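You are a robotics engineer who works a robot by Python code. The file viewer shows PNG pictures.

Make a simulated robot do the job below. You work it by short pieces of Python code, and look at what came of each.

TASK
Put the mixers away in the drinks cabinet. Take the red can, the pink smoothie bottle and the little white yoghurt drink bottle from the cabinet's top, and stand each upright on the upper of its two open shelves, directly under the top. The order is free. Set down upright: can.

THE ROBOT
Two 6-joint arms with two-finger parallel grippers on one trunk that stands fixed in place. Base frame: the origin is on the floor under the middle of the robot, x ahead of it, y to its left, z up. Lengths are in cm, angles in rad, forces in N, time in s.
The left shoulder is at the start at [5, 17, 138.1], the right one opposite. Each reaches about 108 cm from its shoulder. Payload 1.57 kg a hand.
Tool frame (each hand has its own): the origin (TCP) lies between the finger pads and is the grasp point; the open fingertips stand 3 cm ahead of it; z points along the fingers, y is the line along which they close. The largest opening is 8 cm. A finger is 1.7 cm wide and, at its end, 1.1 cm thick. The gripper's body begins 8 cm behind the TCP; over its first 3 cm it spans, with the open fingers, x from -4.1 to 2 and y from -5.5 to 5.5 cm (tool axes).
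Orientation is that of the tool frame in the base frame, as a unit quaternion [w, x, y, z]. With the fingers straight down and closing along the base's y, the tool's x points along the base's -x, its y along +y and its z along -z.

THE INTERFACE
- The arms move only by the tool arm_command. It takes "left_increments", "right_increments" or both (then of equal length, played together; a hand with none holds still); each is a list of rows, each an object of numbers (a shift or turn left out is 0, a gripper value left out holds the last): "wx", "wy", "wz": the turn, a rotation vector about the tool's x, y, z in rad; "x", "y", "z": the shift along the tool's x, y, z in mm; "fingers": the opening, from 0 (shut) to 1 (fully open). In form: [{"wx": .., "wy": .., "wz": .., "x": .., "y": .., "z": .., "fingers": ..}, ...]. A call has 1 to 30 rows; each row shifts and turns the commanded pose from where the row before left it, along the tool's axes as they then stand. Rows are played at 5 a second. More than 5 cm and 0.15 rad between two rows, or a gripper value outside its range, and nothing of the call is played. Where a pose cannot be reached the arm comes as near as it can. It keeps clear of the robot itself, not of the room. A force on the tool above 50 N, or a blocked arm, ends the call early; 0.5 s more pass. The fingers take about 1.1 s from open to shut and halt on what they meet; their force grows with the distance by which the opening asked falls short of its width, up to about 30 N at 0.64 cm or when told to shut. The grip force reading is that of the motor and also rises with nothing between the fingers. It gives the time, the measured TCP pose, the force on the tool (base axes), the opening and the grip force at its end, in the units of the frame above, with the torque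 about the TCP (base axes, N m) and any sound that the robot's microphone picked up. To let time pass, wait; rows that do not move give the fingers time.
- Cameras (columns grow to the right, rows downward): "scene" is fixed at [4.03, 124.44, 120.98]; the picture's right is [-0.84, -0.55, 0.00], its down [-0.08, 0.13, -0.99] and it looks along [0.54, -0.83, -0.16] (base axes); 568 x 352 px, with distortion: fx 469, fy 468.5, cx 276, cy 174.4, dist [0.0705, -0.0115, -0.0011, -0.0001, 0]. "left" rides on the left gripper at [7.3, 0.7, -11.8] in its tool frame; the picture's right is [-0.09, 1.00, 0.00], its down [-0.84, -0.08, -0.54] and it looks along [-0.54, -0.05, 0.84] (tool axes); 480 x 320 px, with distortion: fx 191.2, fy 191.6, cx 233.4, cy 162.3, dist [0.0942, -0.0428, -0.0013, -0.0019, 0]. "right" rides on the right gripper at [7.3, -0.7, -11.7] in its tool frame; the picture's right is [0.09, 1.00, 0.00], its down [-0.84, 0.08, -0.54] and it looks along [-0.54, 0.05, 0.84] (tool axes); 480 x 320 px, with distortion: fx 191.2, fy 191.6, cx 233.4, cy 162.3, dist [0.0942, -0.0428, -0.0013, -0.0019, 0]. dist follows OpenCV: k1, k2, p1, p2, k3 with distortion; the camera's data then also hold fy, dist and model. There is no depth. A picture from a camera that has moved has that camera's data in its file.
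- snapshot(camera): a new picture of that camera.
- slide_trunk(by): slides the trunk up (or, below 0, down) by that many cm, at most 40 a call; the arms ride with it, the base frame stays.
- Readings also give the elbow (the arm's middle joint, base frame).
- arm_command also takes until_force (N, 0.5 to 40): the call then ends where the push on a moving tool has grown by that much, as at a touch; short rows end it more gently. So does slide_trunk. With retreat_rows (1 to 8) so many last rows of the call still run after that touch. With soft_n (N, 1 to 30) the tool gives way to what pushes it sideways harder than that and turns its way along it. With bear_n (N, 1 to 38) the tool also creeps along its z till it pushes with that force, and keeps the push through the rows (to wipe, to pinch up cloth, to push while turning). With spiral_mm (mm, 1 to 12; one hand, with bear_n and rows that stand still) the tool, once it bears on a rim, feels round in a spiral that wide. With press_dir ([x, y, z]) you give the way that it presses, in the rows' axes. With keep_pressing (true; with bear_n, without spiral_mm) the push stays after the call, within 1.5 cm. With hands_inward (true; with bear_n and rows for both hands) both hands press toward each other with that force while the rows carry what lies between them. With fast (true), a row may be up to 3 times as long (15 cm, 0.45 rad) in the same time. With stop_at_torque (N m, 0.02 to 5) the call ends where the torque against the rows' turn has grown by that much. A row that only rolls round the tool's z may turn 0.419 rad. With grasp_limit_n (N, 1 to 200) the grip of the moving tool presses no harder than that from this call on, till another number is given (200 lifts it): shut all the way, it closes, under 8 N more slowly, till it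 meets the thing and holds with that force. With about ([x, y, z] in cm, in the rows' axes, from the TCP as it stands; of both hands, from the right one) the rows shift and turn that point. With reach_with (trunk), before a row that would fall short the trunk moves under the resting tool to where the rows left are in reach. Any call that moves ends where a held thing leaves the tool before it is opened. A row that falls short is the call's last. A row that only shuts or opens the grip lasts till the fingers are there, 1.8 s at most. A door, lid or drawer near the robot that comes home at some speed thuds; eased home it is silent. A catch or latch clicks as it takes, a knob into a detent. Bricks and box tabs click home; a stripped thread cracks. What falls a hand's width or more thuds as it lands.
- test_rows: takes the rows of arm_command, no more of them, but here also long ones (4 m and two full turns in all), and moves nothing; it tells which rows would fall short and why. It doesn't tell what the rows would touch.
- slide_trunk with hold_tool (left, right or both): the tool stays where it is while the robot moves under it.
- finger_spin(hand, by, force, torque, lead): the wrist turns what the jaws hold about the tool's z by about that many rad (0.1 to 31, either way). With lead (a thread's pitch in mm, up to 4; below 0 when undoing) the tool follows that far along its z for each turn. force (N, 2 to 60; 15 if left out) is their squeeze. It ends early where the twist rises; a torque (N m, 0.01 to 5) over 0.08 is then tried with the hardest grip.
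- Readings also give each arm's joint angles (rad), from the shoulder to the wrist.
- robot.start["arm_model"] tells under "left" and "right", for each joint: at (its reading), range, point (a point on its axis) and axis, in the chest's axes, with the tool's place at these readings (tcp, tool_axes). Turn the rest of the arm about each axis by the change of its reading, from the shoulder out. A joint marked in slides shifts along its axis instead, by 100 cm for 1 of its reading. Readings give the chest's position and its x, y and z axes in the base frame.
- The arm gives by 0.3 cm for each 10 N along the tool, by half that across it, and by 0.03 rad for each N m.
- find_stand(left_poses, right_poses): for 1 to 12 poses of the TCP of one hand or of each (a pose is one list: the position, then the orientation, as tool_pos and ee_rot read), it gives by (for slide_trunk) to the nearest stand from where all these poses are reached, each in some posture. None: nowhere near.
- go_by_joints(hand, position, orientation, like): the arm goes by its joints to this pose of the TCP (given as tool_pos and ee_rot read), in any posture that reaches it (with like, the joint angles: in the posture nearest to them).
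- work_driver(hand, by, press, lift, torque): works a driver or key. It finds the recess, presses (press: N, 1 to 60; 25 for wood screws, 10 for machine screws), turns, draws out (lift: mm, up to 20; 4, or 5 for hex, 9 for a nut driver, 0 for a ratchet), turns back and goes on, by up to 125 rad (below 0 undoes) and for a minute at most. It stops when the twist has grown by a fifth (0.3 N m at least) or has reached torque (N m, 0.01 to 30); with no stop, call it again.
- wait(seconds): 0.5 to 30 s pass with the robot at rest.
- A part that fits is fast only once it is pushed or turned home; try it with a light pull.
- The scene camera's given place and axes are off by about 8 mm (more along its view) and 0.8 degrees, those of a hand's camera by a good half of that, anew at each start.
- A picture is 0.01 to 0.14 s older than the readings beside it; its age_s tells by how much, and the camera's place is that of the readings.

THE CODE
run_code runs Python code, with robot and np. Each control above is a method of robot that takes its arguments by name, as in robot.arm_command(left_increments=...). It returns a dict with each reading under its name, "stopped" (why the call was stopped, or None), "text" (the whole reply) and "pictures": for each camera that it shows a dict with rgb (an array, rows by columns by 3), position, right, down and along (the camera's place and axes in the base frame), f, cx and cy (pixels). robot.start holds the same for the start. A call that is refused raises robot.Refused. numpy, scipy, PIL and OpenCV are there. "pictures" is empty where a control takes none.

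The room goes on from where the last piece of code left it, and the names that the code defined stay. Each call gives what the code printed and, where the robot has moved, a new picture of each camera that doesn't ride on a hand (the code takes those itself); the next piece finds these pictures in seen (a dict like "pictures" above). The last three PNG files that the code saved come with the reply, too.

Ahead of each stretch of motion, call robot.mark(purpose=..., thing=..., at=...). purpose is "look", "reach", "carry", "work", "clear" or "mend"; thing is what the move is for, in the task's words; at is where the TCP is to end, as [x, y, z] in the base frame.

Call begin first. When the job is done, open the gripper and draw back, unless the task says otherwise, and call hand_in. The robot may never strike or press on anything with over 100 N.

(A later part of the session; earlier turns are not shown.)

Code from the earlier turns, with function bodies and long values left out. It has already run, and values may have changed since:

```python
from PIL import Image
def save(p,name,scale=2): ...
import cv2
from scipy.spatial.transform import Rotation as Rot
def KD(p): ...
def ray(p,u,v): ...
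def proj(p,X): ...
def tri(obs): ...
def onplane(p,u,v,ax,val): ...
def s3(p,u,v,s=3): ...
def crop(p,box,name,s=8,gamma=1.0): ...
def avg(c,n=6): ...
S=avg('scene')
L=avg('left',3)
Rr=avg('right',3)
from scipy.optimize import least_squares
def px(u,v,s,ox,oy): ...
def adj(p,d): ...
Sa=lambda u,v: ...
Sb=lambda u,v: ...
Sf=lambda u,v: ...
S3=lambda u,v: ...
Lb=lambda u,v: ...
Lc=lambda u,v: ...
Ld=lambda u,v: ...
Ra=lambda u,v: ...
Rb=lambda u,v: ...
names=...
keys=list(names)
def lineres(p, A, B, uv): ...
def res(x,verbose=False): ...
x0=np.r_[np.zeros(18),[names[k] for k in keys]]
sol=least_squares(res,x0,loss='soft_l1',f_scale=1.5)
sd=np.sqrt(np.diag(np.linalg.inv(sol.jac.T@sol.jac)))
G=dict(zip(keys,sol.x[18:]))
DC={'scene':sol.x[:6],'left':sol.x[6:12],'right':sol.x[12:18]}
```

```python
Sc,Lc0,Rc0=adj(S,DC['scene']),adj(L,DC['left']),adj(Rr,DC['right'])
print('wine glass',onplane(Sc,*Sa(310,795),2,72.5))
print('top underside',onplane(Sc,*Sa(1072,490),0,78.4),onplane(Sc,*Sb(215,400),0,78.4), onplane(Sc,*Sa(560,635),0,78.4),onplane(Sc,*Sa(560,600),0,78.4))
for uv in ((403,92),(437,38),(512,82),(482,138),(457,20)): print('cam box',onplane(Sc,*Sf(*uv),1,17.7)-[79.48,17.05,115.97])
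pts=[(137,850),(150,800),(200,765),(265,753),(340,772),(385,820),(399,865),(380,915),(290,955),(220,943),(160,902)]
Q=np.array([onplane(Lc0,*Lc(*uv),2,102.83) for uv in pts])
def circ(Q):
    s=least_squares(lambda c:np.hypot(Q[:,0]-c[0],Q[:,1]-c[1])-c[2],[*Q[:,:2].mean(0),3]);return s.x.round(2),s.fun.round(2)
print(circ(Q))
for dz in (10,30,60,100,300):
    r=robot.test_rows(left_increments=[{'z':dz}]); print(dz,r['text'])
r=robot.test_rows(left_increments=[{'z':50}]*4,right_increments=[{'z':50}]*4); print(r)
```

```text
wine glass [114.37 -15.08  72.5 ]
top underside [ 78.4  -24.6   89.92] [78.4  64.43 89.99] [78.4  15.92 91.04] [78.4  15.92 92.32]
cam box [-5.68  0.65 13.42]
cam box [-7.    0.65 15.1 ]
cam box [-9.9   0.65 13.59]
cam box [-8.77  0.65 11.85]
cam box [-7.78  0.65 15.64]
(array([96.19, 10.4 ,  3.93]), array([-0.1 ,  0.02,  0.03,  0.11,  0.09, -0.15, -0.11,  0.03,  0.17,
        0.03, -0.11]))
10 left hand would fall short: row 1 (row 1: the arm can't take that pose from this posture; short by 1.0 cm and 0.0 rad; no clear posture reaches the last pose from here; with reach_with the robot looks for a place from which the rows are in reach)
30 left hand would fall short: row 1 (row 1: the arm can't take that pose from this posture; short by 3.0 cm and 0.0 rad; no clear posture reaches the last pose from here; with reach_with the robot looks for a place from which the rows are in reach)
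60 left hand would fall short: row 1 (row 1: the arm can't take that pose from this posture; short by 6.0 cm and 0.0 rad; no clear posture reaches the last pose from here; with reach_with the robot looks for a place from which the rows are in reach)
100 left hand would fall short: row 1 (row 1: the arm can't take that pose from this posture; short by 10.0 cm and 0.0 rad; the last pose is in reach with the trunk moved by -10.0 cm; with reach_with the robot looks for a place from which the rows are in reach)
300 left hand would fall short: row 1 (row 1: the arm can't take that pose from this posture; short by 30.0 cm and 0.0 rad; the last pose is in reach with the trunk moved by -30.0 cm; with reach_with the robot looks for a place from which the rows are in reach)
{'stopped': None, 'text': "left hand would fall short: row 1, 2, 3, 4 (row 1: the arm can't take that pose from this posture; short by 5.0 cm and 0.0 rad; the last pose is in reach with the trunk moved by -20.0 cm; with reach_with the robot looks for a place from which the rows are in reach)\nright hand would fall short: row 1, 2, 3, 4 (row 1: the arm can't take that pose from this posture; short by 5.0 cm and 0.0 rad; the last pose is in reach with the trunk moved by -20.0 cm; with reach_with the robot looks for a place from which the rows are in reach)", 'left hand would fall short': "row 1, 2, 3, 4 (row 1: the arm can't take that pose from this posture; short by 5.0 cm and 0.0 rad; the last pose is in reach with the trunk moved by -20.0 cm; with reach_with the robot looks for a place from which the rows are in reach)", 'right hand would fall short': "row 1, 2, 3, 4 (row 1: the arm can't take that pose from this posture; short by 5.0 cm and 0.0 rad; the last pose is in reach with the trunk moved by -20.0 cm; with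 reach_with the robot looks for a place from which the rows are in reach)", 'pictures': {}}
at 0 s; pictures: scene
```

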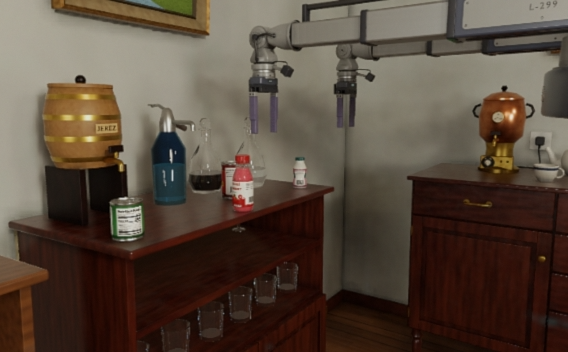

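```python
AM=robot.start['arm_model']
def q2R(q): return Rot.from_quat([q[1],q[2],q[3],q[0]]).as_matrix()
def fk(h,q,st):
    m=AM[h]; p=np.array(m['tcp'],float); R=np.array(m['tool_axes'],float).T
    R=Rot.from_matrix(R).as_matrix()
    for i in range(6,-1,-1):
        a=np.array(m['axis'][i],float); d=q[i]-m['at'][i]
        if not a.any(): continue
        a/=np.linalg.norm(a)
        if m['slides'][i]: p=p+a*100*d
        else:
            Ri=Rot.from_rotvec(a*d).as_matrix(); c=np.array(m['point'][i]); p=c+Ri@(p-c); R=Ri@R
    C=np.array(st['chest axes'],float).T
    return np.array(st['chest position'])+C@p, Rot.from_matrix(C@R).as_matrix()
def level(psi):
    z=np.array([np.cos(psi),np.sin(psi),0]); x=np.array([0,0,1.]); return np.stack([x,np.cross(z,x),z],1)
def ik(h,xy,Rt,q0,st):
    def mk(v): return np.array([v[0],0,v[1],v[1],v[2],v[3],v[4]])
    def f(v):
        p,R=fk(h,mk(v),st); return np.r_[p[:2]-xy,30*Rot.from_matrix(Rt.T@R).as_rotvec()]
    s=least_squares(f,[q0[0],(q0[2]+q0[3])/2,q0[4],q0[5],q0[6]]); return mk(s.x),np.abs(s.fun).max()
def pose(h,st): return np.array(st[h+'_tool_pos'],float),q2R(st[h+'_ee_rot'])
def rows_from(p,R,poses,fingers=None):
    rows=[]
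    for i,(p2,R2) in enumerate(poses):
        t=R.T@(p2-p)*10; w=Rot.from_matrix(R.T@R2).as_rotvec()
        r=dict(x=float(t[0]),y=float(t[1]),z=float(t[2]),wx=float(w[0]),wy=float(w[1]),wz=float(w[2]))
        if fingers is not None and fingers[i] is not None: r['fingers']=float(fingers[i])
        rows.append(r); p,R=p2,R2
    return rows
def ease(n,k=3,k2=None):
    k2=k if k2 is None else k2
    v=np.array([min(1,(i+1)/(k+1),(n-i)/(k2+1)) for i in range(n)]); return np.cumsum(v)/v.sum()
def mx(rows): return max(np.linalg.norm([r['x'],r['y'],r['z']]) for r in rows),max(np.linalg.norm([r['wx'],r['wy'],r['wz']]) for r in rows)
st=robot.start
for h in ('left','right'): print(fk(h,st[h+'_joint angles'],st)[0],st[h+'_tool_pos'])
SM=np.array([82.6,23.1]);YG=np.array([87.25,-15.4]);CAN=np.array([96.1,10.4])
psiL,psiR=-0.12,-0.2
dirv=lambda a:np.array([np.cos(a),np.sin(a)])
qL,e=ik('left',SM-9*dirv(psiL),level(psiL),[0.2,0,.05,.05,1.57,-.3,-1.57],st);print(qL.round(3),e,fk('left',qL,st)[0])
qL2,e=ik('left',SM-9*dirv(psiL),level(psiL),[0.2,0,.05,.05,1.57,-.3,1.57],st);print(qL2.round(3),e)
qR,e=ik('right',YG-9*dirv(psiR),level(psiR),[-0.1,0,.05,.05,-1.57,-.3,1.57],st);print(qR.round(3),e,fk('right',qR,st)[0])
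qR2,e=ik('right',YG-9*dirv(psiR),level(psiR),[-0.1,0,.05,.05,-1.57,-.3,-1.57],st);print(qR2.round(3),e)
```

```text
[ 79.26420666  16.92336164 116.09045604] [79.48, 17.05, 115.97]
[ 73.60148463 -22.98738289 116.09153289] [73.68, -22.84, 115.98]
[ 0.208  0.     0.039  0.039  1.571 -0.328 -4.712] 3.496386875645519e-14 [ 73.66472228  24.17740987 138.09969645]
[ 0.208  0.     0.039  0.039  1.571 -0.328  1.571] 1.6342482922482304e-13
[-0.15   0.     0.062  0.062 -1.571 -0.35  -1.571] 3.1316385635122535e-12 [ 78.4294008  -13.61197602 138.09223073]
[-0.15   0.     0.062  0.062 -1.571 -0.35  -1.571] 2.842170943040401e-14
at 0 s; pictures: none, as the robot has not moved
```

```python
tgt={'left':qL2,'right':qR}; rows={}
n=27
for h in tgt:
    q0=np.array(st[h+'_joint angles']); q0[2:4]=q0[2:4].mean()
    ps=[fk(h,q0+(tgt[h]-q0)*s,st) for s in ease(n,3)]
    rows[h]=rows_from(*fk(h,q0,st),ps); print(h,mx(rows[h]))
    print(np.array([p for p,R in ps])[::3].round(1))
print(robot.test_rows(left_increments=rows['left'],right_increments=rows['right'])['text'])
```

```text
left (np.float64(18.021885345193443), np.float64(0.14162452259836053))
[[ 79.3  16.7 116.1]
 [ 79.4  15.  116.6]
 [ 79.7  13.  118.3]
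 [ 79.9  11.9 121.2]
 [ 79.8  11.9 124.8]
 [ 79.4  13.1 128.7]
 [ 78.4  15.6 132.5]
 [ 76.6  19.2 135.7]
 [ 74.4  23.1 137.7]]
right (np.float64(18.074976686331304), np.float64(0.13835486679206965))
[[ 73.7 -23.2 116.1]
 [ 74.6 -24.9 116.6]
 [ 75.9 -26.8 118.3]
 [ 77.2 -27.8 121.1]
 [ 78.5 -27.6 124.7]
 [ 79.4 -26.1 128.6]
 [ 79.8 -23.3 132.4]
 [ 79.6 -19.3 135.6]
 [ 78.8 -14.9 137.7]]
every row is in reach
at 0 s; pictures: scene
```

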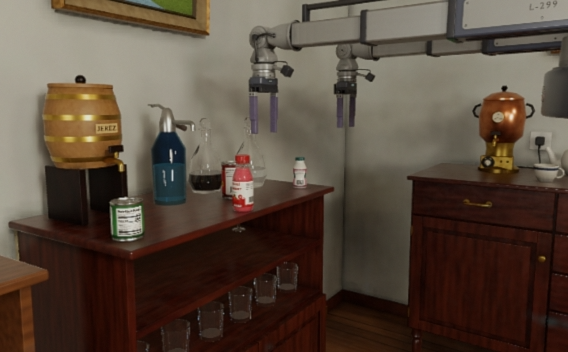

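```python
def show(r):
    print('stopped',r['stopped'],'t',r['time_s'])
    for h in ('left','right'):
        p,R=pose(h,r)
        print(h,p,'yaw %.3f pitch %.3f roll %.3f'%(np.arctan2(R[1,2],R[0,2]),np.arcsin(R[2,2]),np.arcsin(R[2,1])),'q',r[h+'_joint angles'],'F',r[h+'_ft_force'],'T',r[h+'_ft_torque'],'w',r[h+'_gripper_width'],r[h+'_gripper_force'])
    print('chest',r['chest position'],{k:v for k,v in r.items() if 'sound' in k or 'hear' in k})
robot.mark(purpose='reach',thing='pink smoothie bottle (left hand) and little white yoghurt drink bottle (right hand)',at=[82.6,23.1,98.0])
st=robot.arm_command(left_increments=rows['left'],right_increments=rows['right']); show(st); print(st['text'])
```

```text
stopped None t 6.3
left [ 73.69  24.23 138.03] yaw -0.120 pitch 0.000 roll 0.001 q [0.209, 0.0, 0.038, 0.038, 1.574, -0.33, 1.569] F [0.1, 0.5, 0.1] T [-0.02, -0.01, 0.01] w 8.0 0.1
right [ 78.45 -13.48 138.03] yaw -0.197 pitch 0.000 roll 0.001 q [-0.15, 0.0, 0.051, 0.075, -1.573, -0.351, -1.571] F [-0.2, -0.2, 0.4] T [-0.01, -0.03, 0.0] w 7.97 0.0
chest [0.15, 0.04, 137.96] {}
time_s: 6.3
left_tool_pos: [73.69, 24.23, 138.03]
left_ee_rot: [0.043, 0.706, -0.042, 0.706]
left_ft_force: [0.1, 0.5, 0.1]
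left_ft_torque: [-0.02, -0.01, 0.01]
left_gripper_width: 8.0
left_gripper_force: 0.1
left_joint angles: [0.209, 0.0, 0.038, 0.038, 1.574, -0.33, 1.569]
left_elbow: [42.04, 25.06, 138.37]
right_tool_pos: [78.45, -13.48, 138.03]
right_ee_rot: [0.07, 0.704, -0.069, 0.704]
right_ft_force: [-0.2, -0.2, 0.4]
right_ft_torque: [-0.01, -0.03, 0.0]
right_gripper_width: 7.97
right_gripper_force: 0.0
right_joint angles: [-0.15, 0.0, 0.051, 0.075, -1.573, -0.351, -1.571]
right_elbow: [46.83, -10.73, 138.57]
left joints allow a turn about the tool's z of: [4.538, -1.396]
right joints allow a turn about the tool's z of: [4.538, -1.396]
trunk travel left (down, up): [-88.6, 8.4]
chest position: [0.15, 0.04, 137.96]
chest axes: [[1.0, 0.0, -0.0004], [0.0, 1.0, -0.0002], [0.0004, 0.0002, 1.0]]
at 6 s; pictures: scene
```

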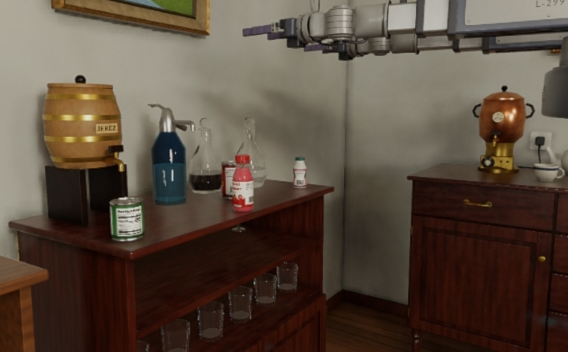

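```python
def snap(c,n=1):
    p=avg(c,n); return adj(p,DC[c])
def overlay(p,lines,name,s=3,gamma=0.8,box=None):
    a=((p['rgb']/255.)**gamma*255).astype(np.uint8)
    ox,oy=0,0
    if box: a=a[box[1]:box[3],box[0]:box[2]]; ox,oy=box[:2]
    a=cv2.resize(a,None,fx=s,fy=s,interpolation=cv2.INTER_CUBIC)
    for X in lines:
        X=np.array(X,float); D=X-p['position']; z=D@p['along']
        ok=(z>1)&(np.hypot(D@p['right'],D@p['down'])<1.45*z)
        uv=(proj(p,X)-[ox,oy]+.5)*s-.5
        for i in range(len(X)):
            if ok[i]: cv2.circle(a,tuple(int(v) for v in uv[i].round()),1,(0,255,255),-1)
    Image.fromarray(a).save(name)
def ring(c,r,z,n=28):
    t=np.linspace(0,2*np.pi,n,endpoint=False); return np.c_[c[0]+r*np.cos(t),c[1]+r*np.sin(t),np.full(n,z)]
def seg(a,b,n=60): return np.linspace(a,b,n)
ZT=91.55;ZS=72.5
def model():
    return [ring(SM,2.95,ZT+1.5),ring(SM,2.95,ZT+8.7),ring(SM,2,107.0),ring(YG,2.33,ZT),ring(YG,1.6,102.6),ring(CAN,3.75,ZT),ring(CAN,3.75,102.83),
     seg([78.4,-24.8,ZT],[78.4,64.7,ZT]),seg([81.8,-21.3,ZS],[81.8,60.9,ZS])]
L1,R1,S1=snap('left',2),snap('right',2),snap('scene',3)
overlay(L1,model(),'a.png');overlay(R1,model(),'b.png');overlay(S1,[],'c.png',5,box=(230,0,568,90))
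```

```text
at 6 s; pictures: a.png, b.png, c.png
```

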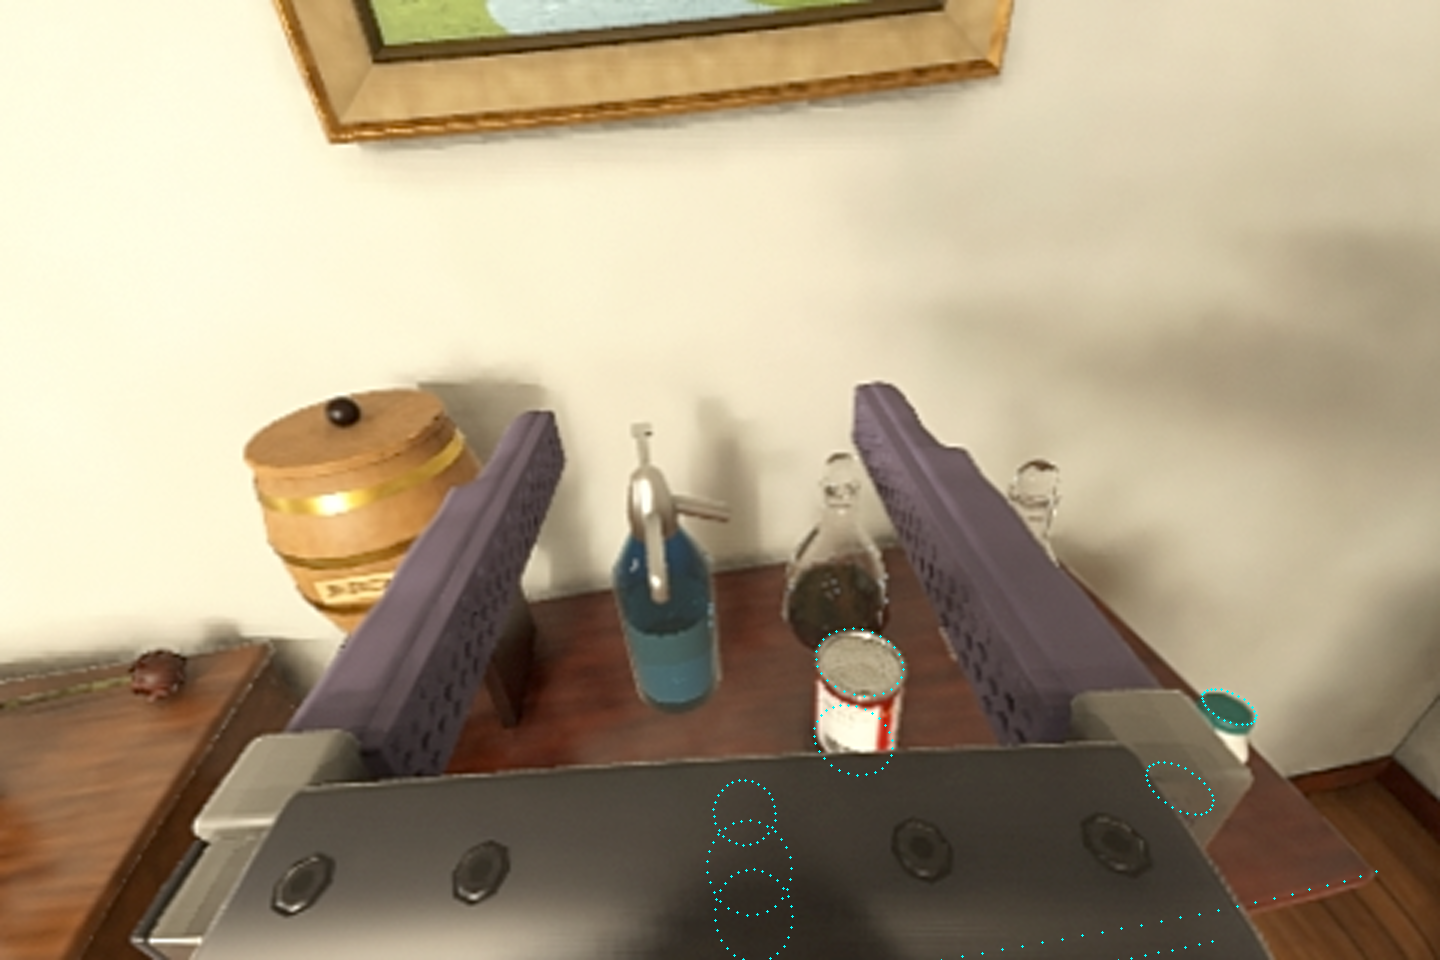

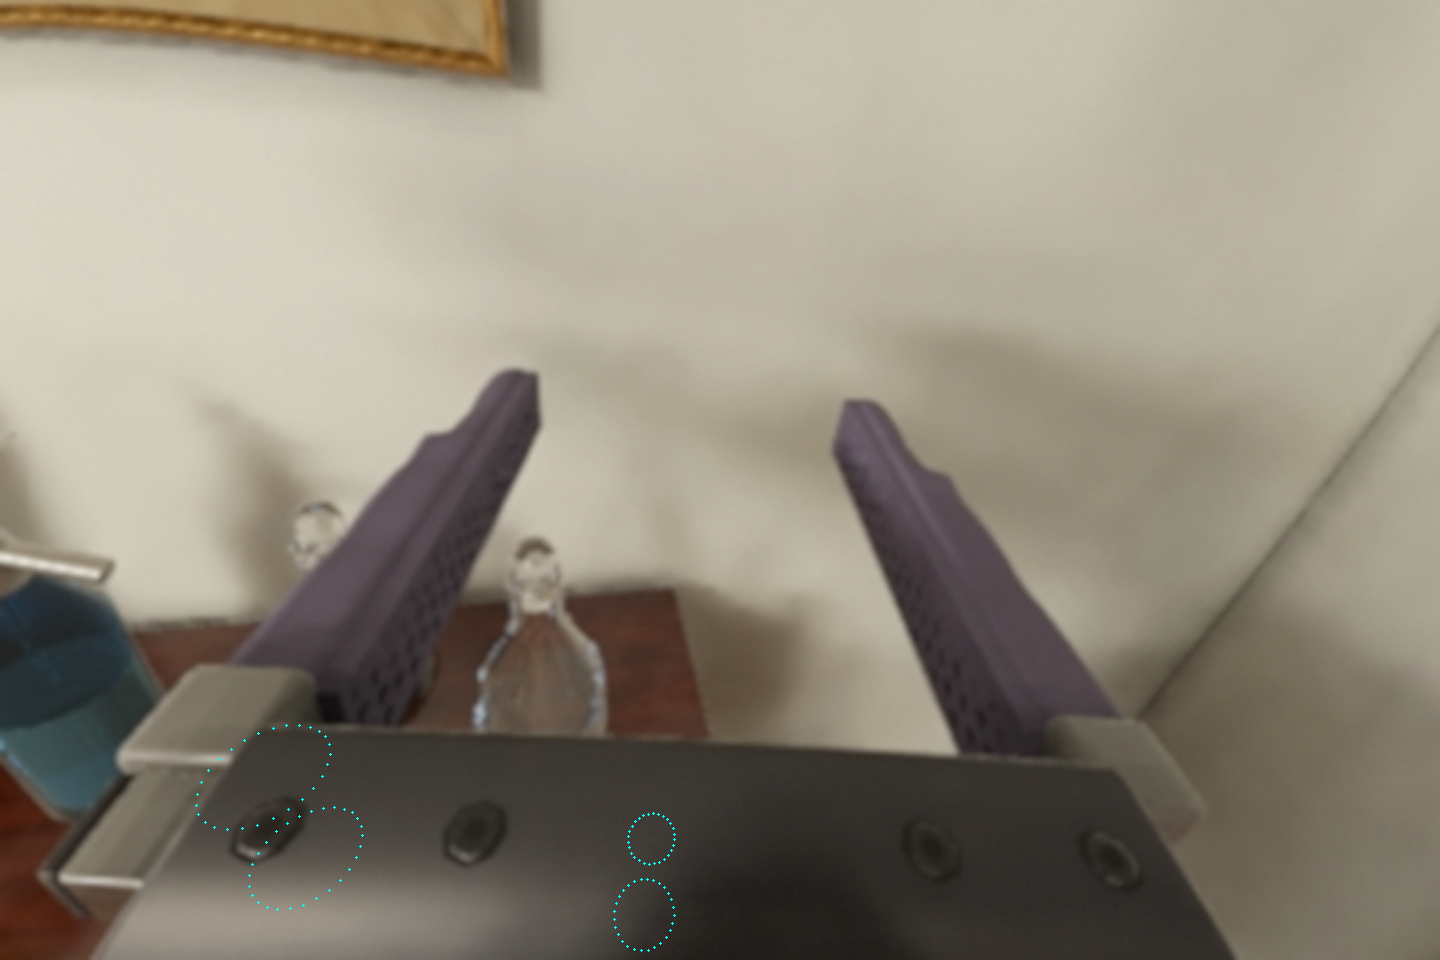

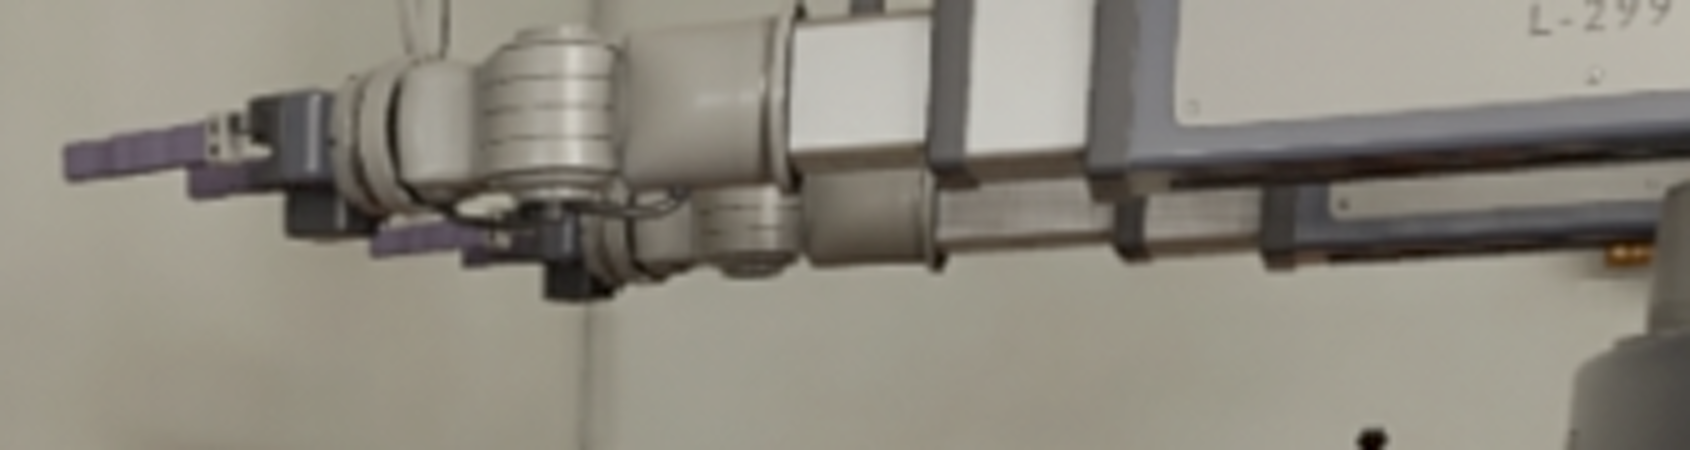

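```python
st=robot.slide_trunk(by=-40); show(st)
L2,R2,S2=snap('left',2),snap('right',2),snap('scene',3)
overlay(L2,model(),'a.png');overlay(R2,model(),'b.png');overlay(S2,model(),'c.png',5,box=(180,100,480,280))
```

```text
stopped None t 11.4
left [73.8  24.27 98.06] yaw -0.120 pitch 0.001 roll 0.001 q [0.208, 0.0, 0.04, 0.04, 1.578, -0.33, 1.566] F [-0.4, 0.6, -0.9] T [-0.02, 0.02, 0.02] w 8.0 0.1
right [ 78.34 -13.52  98.04] yaw -0.200 pitch 0.002 roll 0.001 q [-0.15, 0.0, 0.051, 0.075, -1.578, -0.349, -1.566] F [0.3, -1.2, 0.3] T [0.01, 0.0, -0.01] w 7.97 0.1
chest [0.05, 0.07, 97.99] {}
at 11 s; pictures: scene, a.png, b.png, c.png
```

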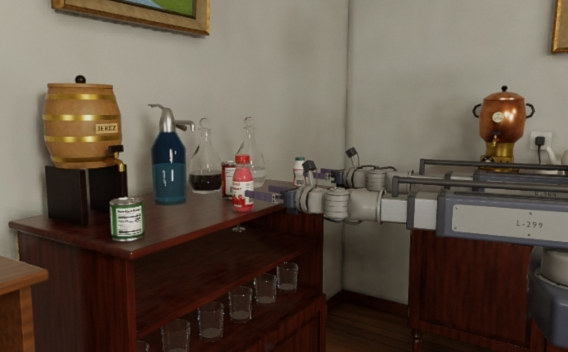

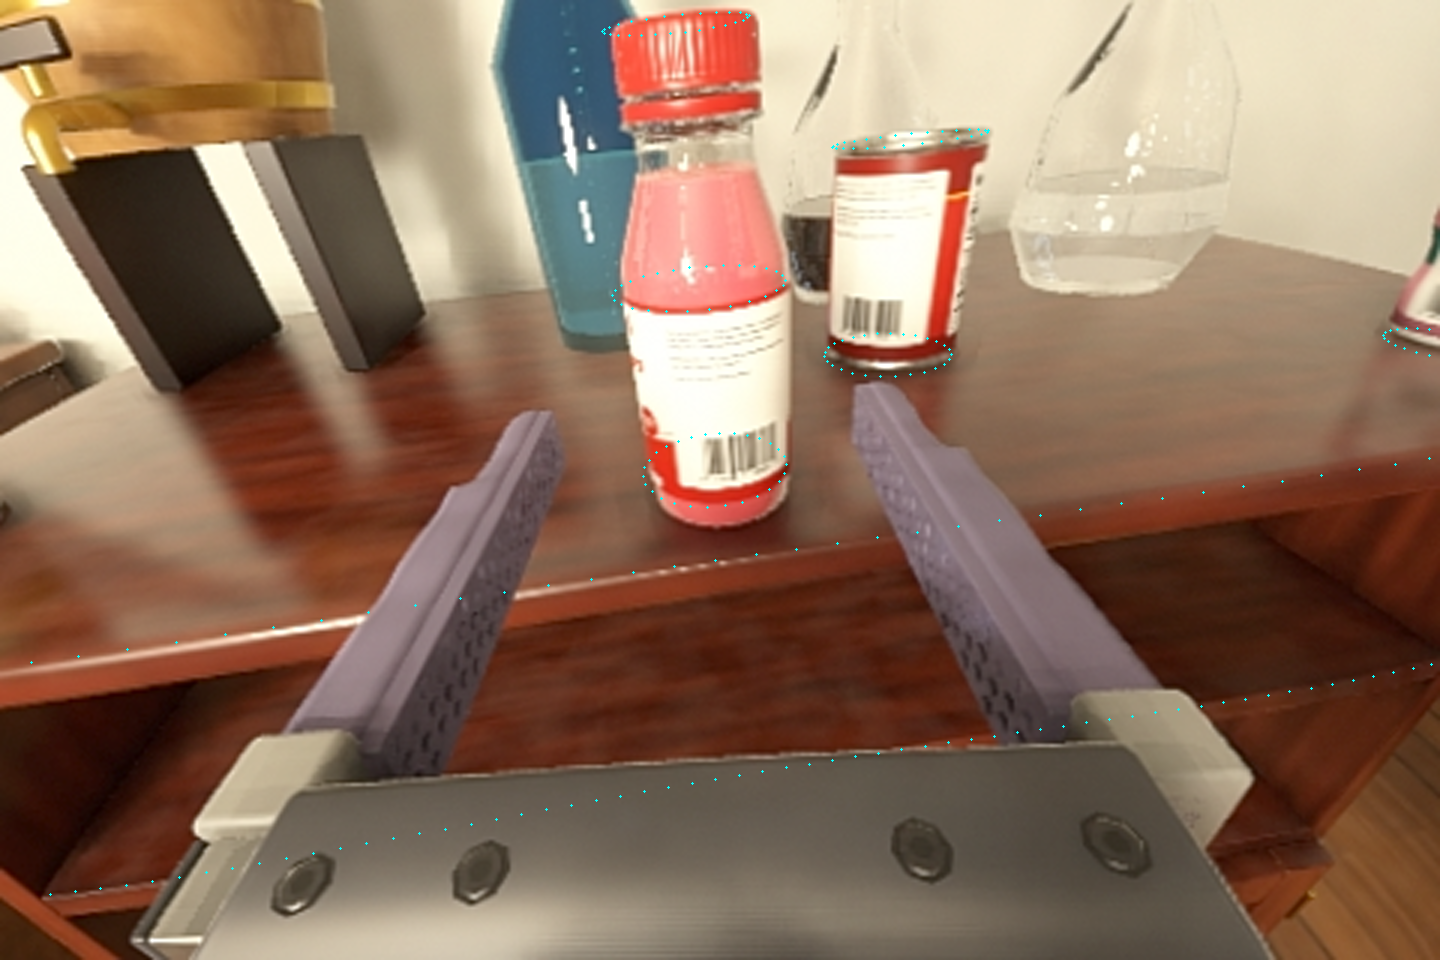

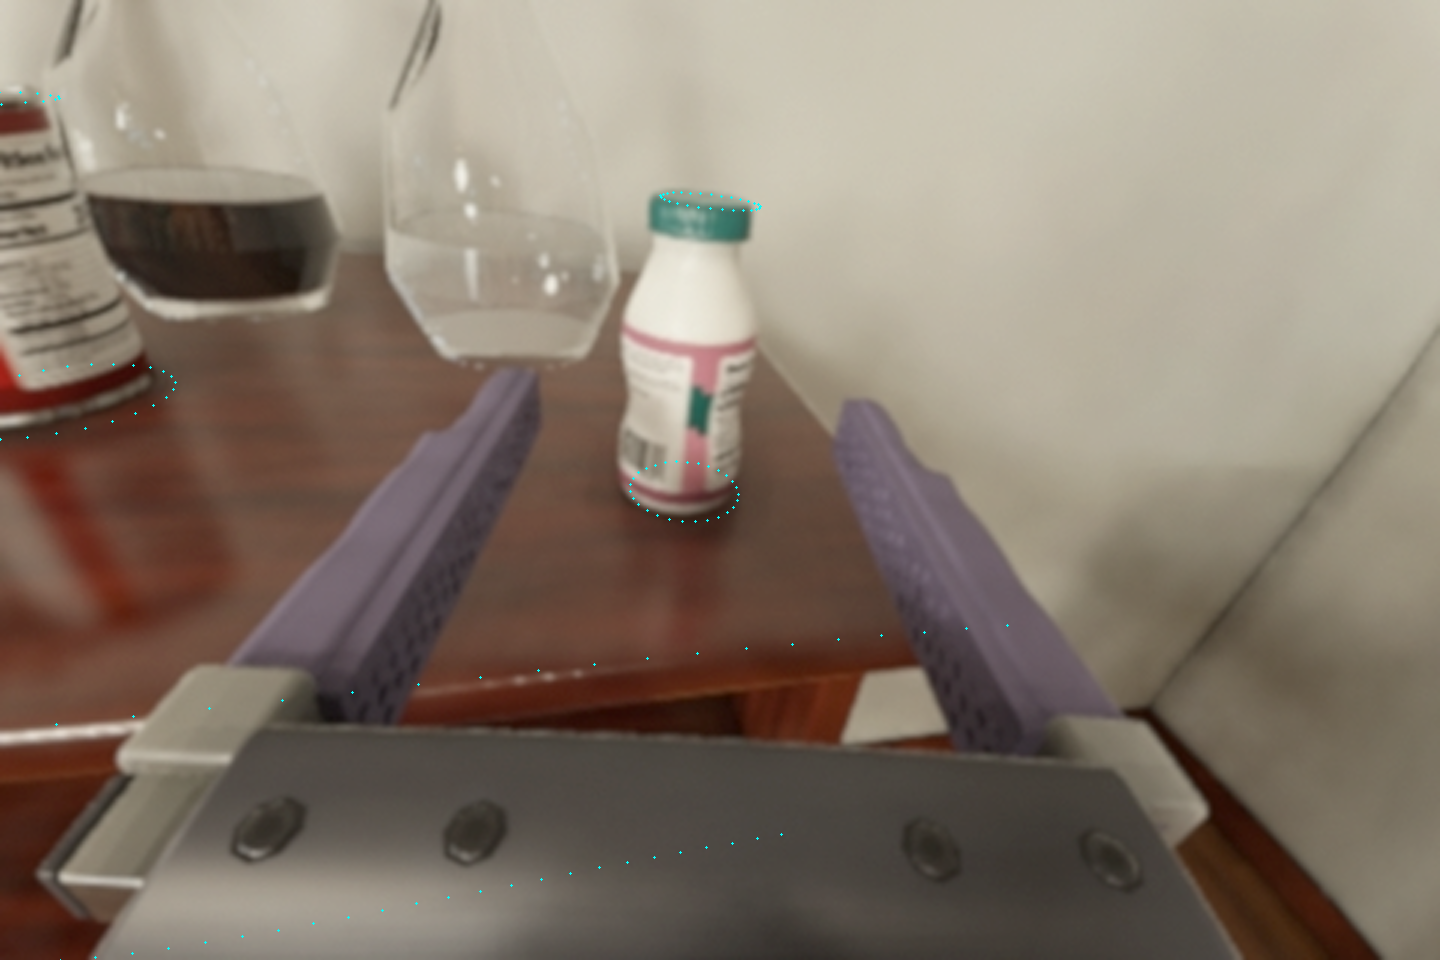

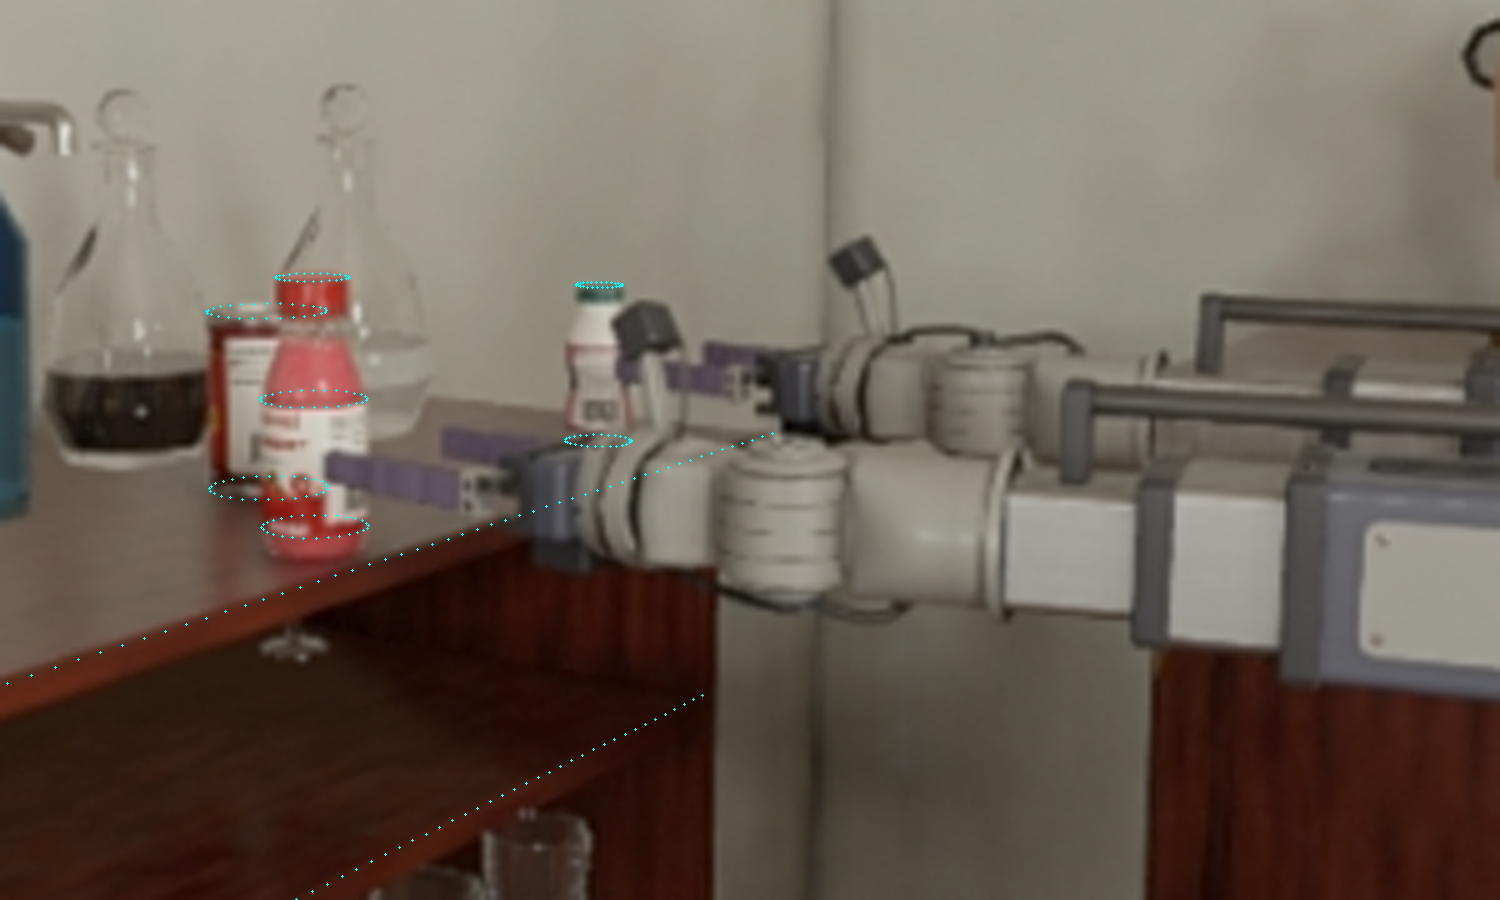

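```python
crop(L2,(180,0,350,200),'a.png',6,1.0)
crop(R2,(160,40,310,240),'b.png',6,0.9)
crop(L2,(330,130,480,310),'c.png',6,0.6)
```

```text
at 11 s; pictures: a.png, b.png, c.png
```

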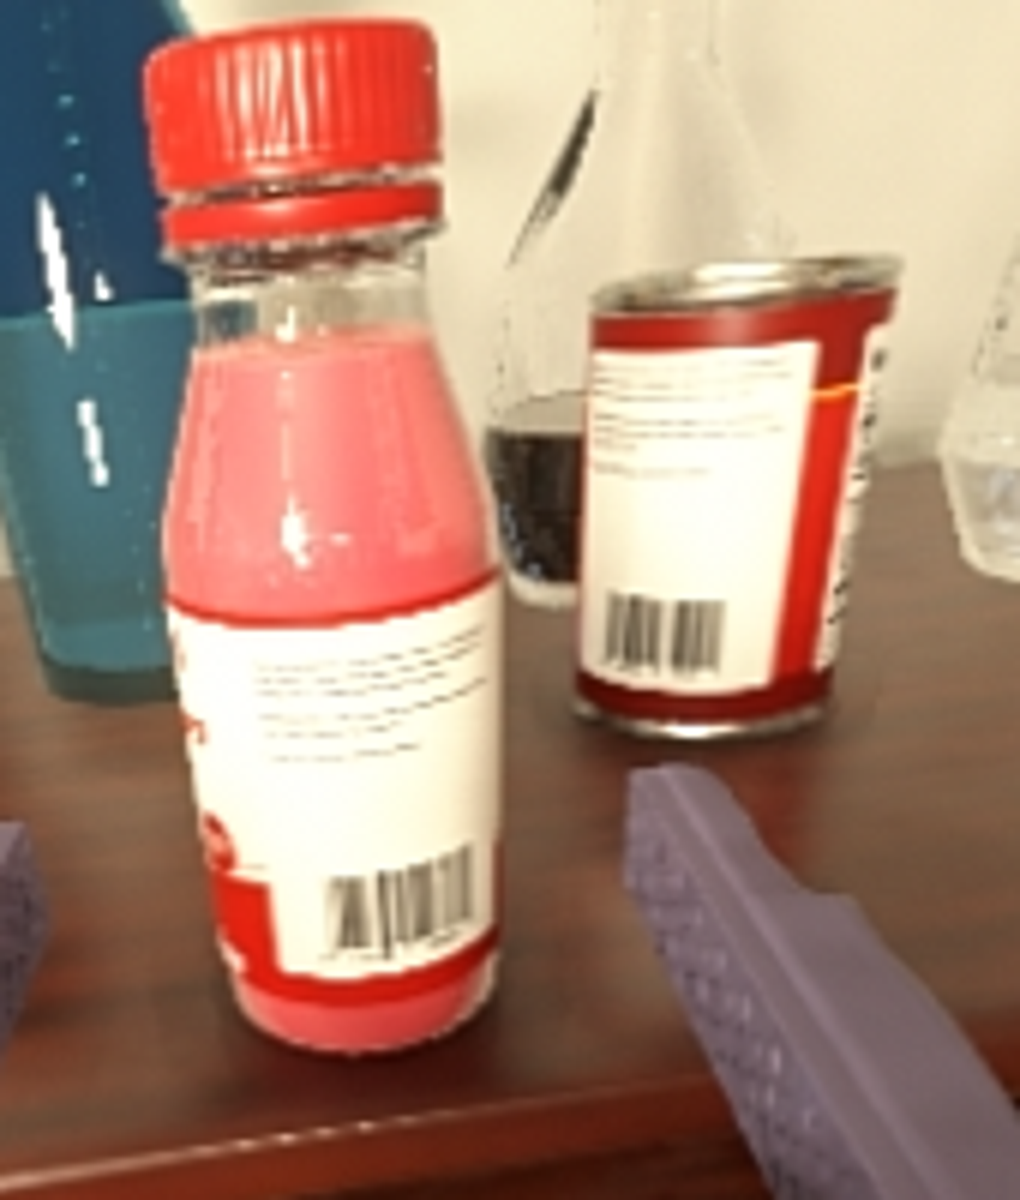

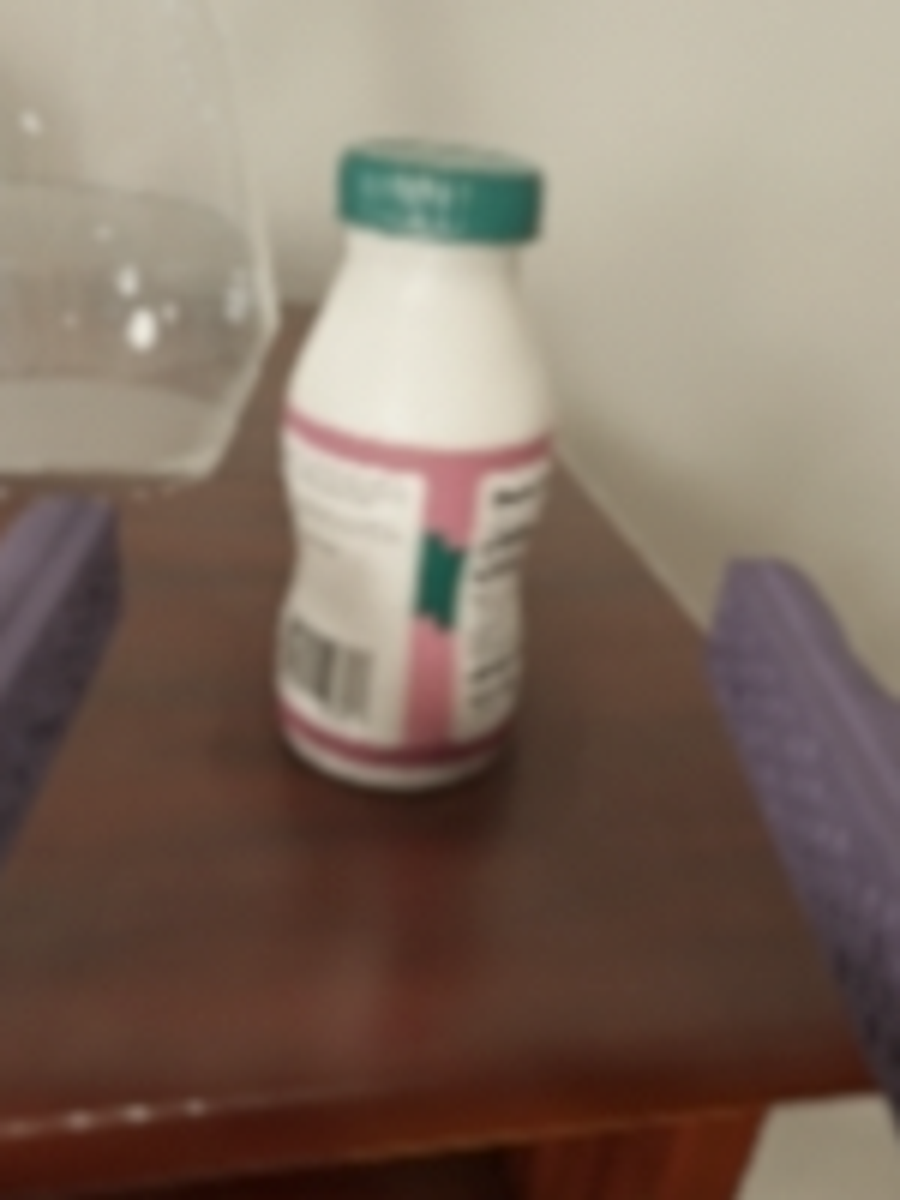

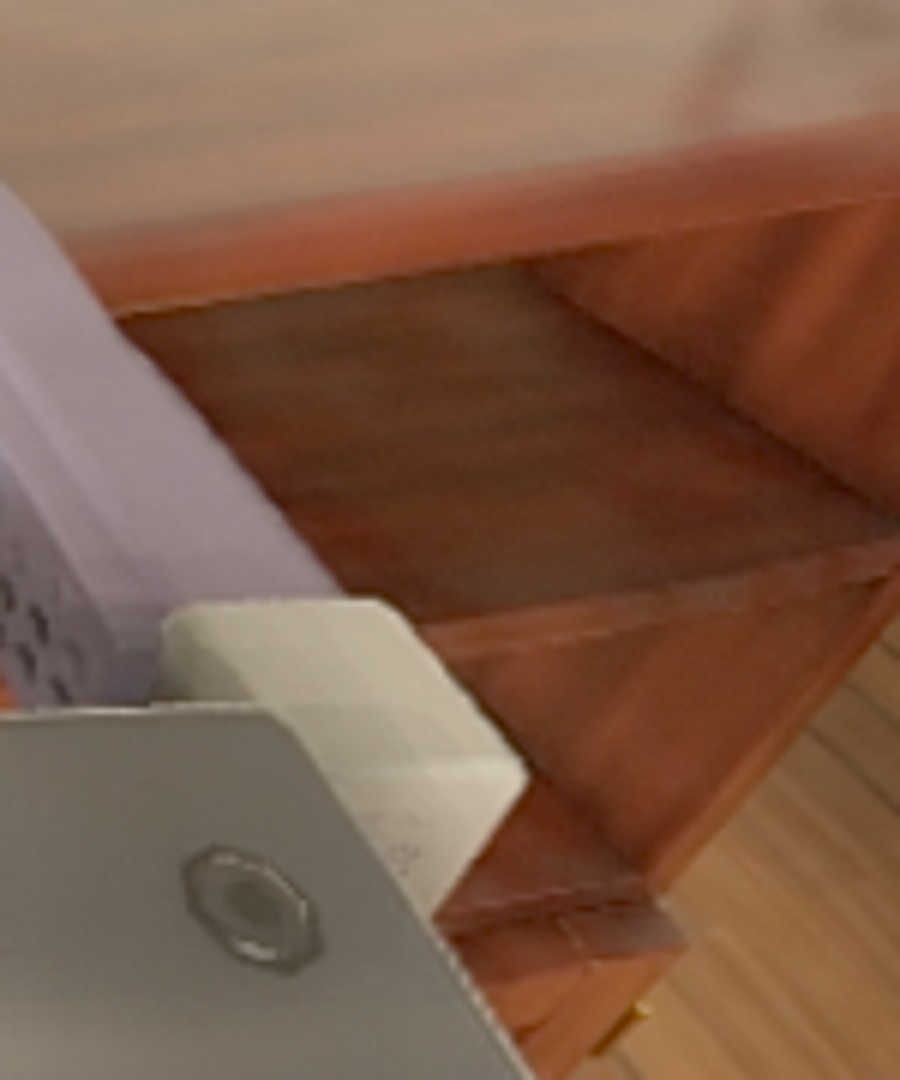

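```python
raw=lambda p,c:adj(p,-DC[c])
L1r,L2r,R2r=raw(L1,'left'),raw(L2,'left'),raw(R2,'right')
A2=lambda u,v:px(u,v,6,180,0);B2=lambda u,v:px(u,v,6,160,40);C2=lambda u,v:px(u,v,6,330,130)
def tang(p,c,r,uv):
    o,d=ray(p,*uv); h=d[:2]/np.linalg.norm(d[:2]); w=np.array(c)-o[:2]
    dist=abs(h[0]*w[1]-h[1]*w[0]); rng=(w@h)/np.linalg.norm(d[:2])
    return (dist-r)/rng*p['f']
N0=len(sol.x)
def res2(x):
    r0=res(x[:N0]); g=dict(zip(keys,x[18:N0])); rs,rc,ry,zu=x[N0:N0+4]; e=x[N0+4:].reshape(-1,6)
    l1,l2,r2=adj(L1r,x[6:12]+e[0]),adj(L2r,x[6:12]+e[1]),adj(R2r,x[12:18]+e[2]); cs=adj(S,x[:6]); cl=adj(L,x[6:12])
    r=[r0,(e/[.08,.08,.08,.003,.003,.003]).ravel()]
    def pt(c,X,uv,s=.6): r.append((proj(c,X)[0]-uv)/s)
    def ln(c,A,B,uv,s=.6): r.append(lineres(c,np.array(A),np.array(B),uv)/s)
    def tg(c,ctr,rr,uv,s=.5): r.append([tang(c,ctr,rr,uv)/s])
    M=[g['sx'],g['sy'],g['sz']];C=[g['cx'],g['cy'],g['cz']];Y=[g['yx'],g['yy'],g['yz']]
    pt(l2,M,A2(291,42));pt(l2,C,A2(749,279));pt(r2,Y,B2(441,156));pt(l1,C,S3(860,664));pt(l1,Y,S3(1228,708))
    for uv in ((168,610),(503,590),(215,900),(499,900)): tg(l2,M[:2],rs,A2(*uv))
    for uv in ((591,330),(577,680),(896,300),(832,690)): tg(l2,C[:2],rc,A2(*uv))
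    for uv in ((283,420),(555,435),(277,690),(522,700)): tg(r2,Y[:2],ry,B2(*uv))
    tg(cs,C[:2],rc,Sa(175,400));tg(cs,M[:2],rs,Sa(260,500));tg(cs,M[:2],rs,Sa(431,500));tg(cs,Y[:2],ry,Sa(747,420));tg(cs,Y[:2],ry,Sa(853,420))
    for uv in (C2(420,625),C2(880,540),S3(50,897),S3(160,877)): ln(l2,[g['xs'],0,g['zs']],[g['xs'],9,g['zs']],uv)
    for uv in (C2(120,318),C2(880,198),S3(0,708),S3(520,627)): ln(l2,[g['xf'],0,zu],[g['xf'],9,zu],uv)
    for uv in (B2(0,1168),B2(880,1092)): ln(r2,[g['xf'],0,zu],[g['xf'],9,zu],uv)
    for uv in (Sa(1072,490),Sb(215,400),Sa(0,862)): ln(cs,[g['xf'],0,zu],[g['xf'],9,zu],uv)
    pt(l2,[g['xd'],g['ydr'],g['zd']],C2(688,945),1);pt(l2,[g['xl'],g['ysr'],g['zl']],C2(650,885),1)
    pt(l2,[g['xs'],g['ysl'],g['zs']],S3(45,897),1)
    return np.concatenate(r)
sol2=least_squares(res2,np.r_[sol.x,2.9,3.7,2.3,89.8,np.zeros(18)],loss='soft_l1',f_scale=1.5)
sd=np.sqrt(np.diag(np.linalg.inv(sol2.jac.T@sol2.jac)))
print(sol2.x[:18].round(4).reshape(3,6)); G=dict(zip(keys+['rs','rc','ry','zu'],sol2.x[18:]))
print({k:(round(float(G[k]),2),round(float(s),2)) for k,s in zip(G,sd[18:])})
f=res2(sol2.x);print(np.where(abs(f)>2.2),f[abs(f)>2.2].round(1),len(f))
DC2={'scene':sol2.x[:6],'left':sol2.x[6:12],'right':sol2.x[12:18]}
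for h,p,uvs in (('left',L,[Lc(148,462),Lc(173,560),Lc(752,413),Lc(750,512)]),('right',Rr,[B2(112,505),B2(122,595),B2(730,562),B2(708,655)])):
    c=adj(p,DC2[h]); p0,R0=pose(h,robot.start)
    for uv in uvs:
        o,d=ray(c,*uv); o=R0.T@(o-p0); d=R0.T@d; print(h,(o+d*(3-o[2])/d[2]).round(2))
```

```text
[[ 2.970e-02 -3.909e-01  4.032e-01  3.200e-03 -1.050e-02 -2.400e-03]
 [-1.272e-01  2.550e-02  3.291e-01  3.000e-04  2.000e-03 -3.900e-03]
 [ 4.213e-01  3.597e-01  6.060e-02 -2.800e-03  5.000e-04  7.000e-04]]
{'zt': (91.59, 0.14), 'xf': (78.38, 0.12), 'yr': (-24.66, 0.14), 'yl': (64.65, 0.25), 'th': (0.0, 0.0), 'xb': (123.56, 0.46), 'zs': (72.73, 0.27), 'xs': (81.78, 0.18), 'ysr': (-21.33, 0.21), 'ysl': (60.98, 0.31), 'zd': (51.4, 0.59), 'xd': (79.88, 0.22), 'ydr': (-22.39, 0.48), 'ydl': (62.08, 0.44), 'yx': (87.16, 0.13), 'yy': (-15.24, 0.08), 'yz': (102.64, 0.12), 'cx': (95.92, 0.16), 'cy': (10.33, 0.08), 'cz': (102.82, 0.13), 'sx': (82.56, 0.13), 'sy': (22.95, 0.07), 'sz': (107.05, 0.11), 'kx': (77.47, 0.21), 'ky1': (17.27, 0.23), 'ky2': (22.52, 0.26), 'kz': (42.9, 0.85), 'zl': (53.05, 0.4), 'xl': (81.86, 0.19), 'rs': (2.87, 0.04), 'rc': (3.71, 0.05), 'ry': (2.49, 0.04), 'zu': (89.93, 0.15)}
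(array([ 36,  78, 162]),) [-10.    2.3   2.9] 173
left [ 0.78 -4.14  3.  ]
left [-0.78 -4.14  3.  ]
left [0.77 4.1  3.  ]
left [-0.72  4.16  3.  ]
right [ 0.58 -4.31  3.  ]
right [-0.76 -4.27  3.  ]
right [0.55 4.26 3.  ]
right [-0.94  4.28  3.  ]
at 11 s; pictures: none, as the robot has not moved
```

```python
DC=DC2
SM=np.array([G['sx'],G['sy']]);YG=np.array([G['yx'],G['yy']]);CAN=np.array([G['cx'],G['cy']]);ZT=91.6;ZS=72.7
def yaw_of(R): return np.arctan2(R[1,2],R[0,2])
def flat_rows(h,st,pts,fingers=None):
    # pts: list of (x,y,yaw); height stays, planar increments from the present pose
    p,R=pose(h,st); y0=yaw_of(R); z=p[2]
    return rows_from(p,level(y0),[(np.array([a,b,z]),level(c)) for a,b,c in pts],fingers)
def line(h,st,xy,psi,n,k=2,k2=None):
    p,R=pose(h,st); a=np.r_[p[:2],yaw_of(R)]; b=np.r_[xy,psi]
    return [a+(b-a)*s for s in ease(n,k,k2)]
rl=flat_rows('left',st,line('left',st,SM,psiL,8,2,3))+[{'fingers':0.0}]
rr=flat_rows('right',st,line('right',st,YG,psiR,8,2,3))+[{'fingers':0.0}]
t=robot.test_rows(left_increments=rl,right_increments=rr)['text'];print(t)
if 'every row' in t:
    st=robot.arm_command(left_increments=rl,right_increments=rr,grasp_limit_n=15); show(st)
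    L3,R3=snap('left'),snap('right'); overlay(L3,[],'a.png',2);overlay(R3,[],'b.png',2);overlay(snap('scene',3),model(),'c.png',5,box=(180,100,480,280))
```

```text
every row is in reach
stopped None t 15.4
left [82.53 22.91 98.09] yaw -0.120 pitch 0.000 roll 0.004 q [0.154, 0.0, 0.082, 0.082, 1.573, -0.274, 1.569] F [-0.2, 0.0, 0.0] T [0.02, -0.01, -0.02] w 5.46 13.3
right [ 87.25 -15.37  98.09] yaw -0.201 pitch -0.000 roll 0.000 q [-0.099, 0.0, 0.093, 0.117, -1.573, -0.3, -1.567] F [0.7, 0.5, 4.5] T [-0.01, 0.01, 0.03] w 4.38 14.6
chest [0.05, 0.08, 98.01] {}
at 15 s; pictures: scene, a.png, b.png, c.png
```

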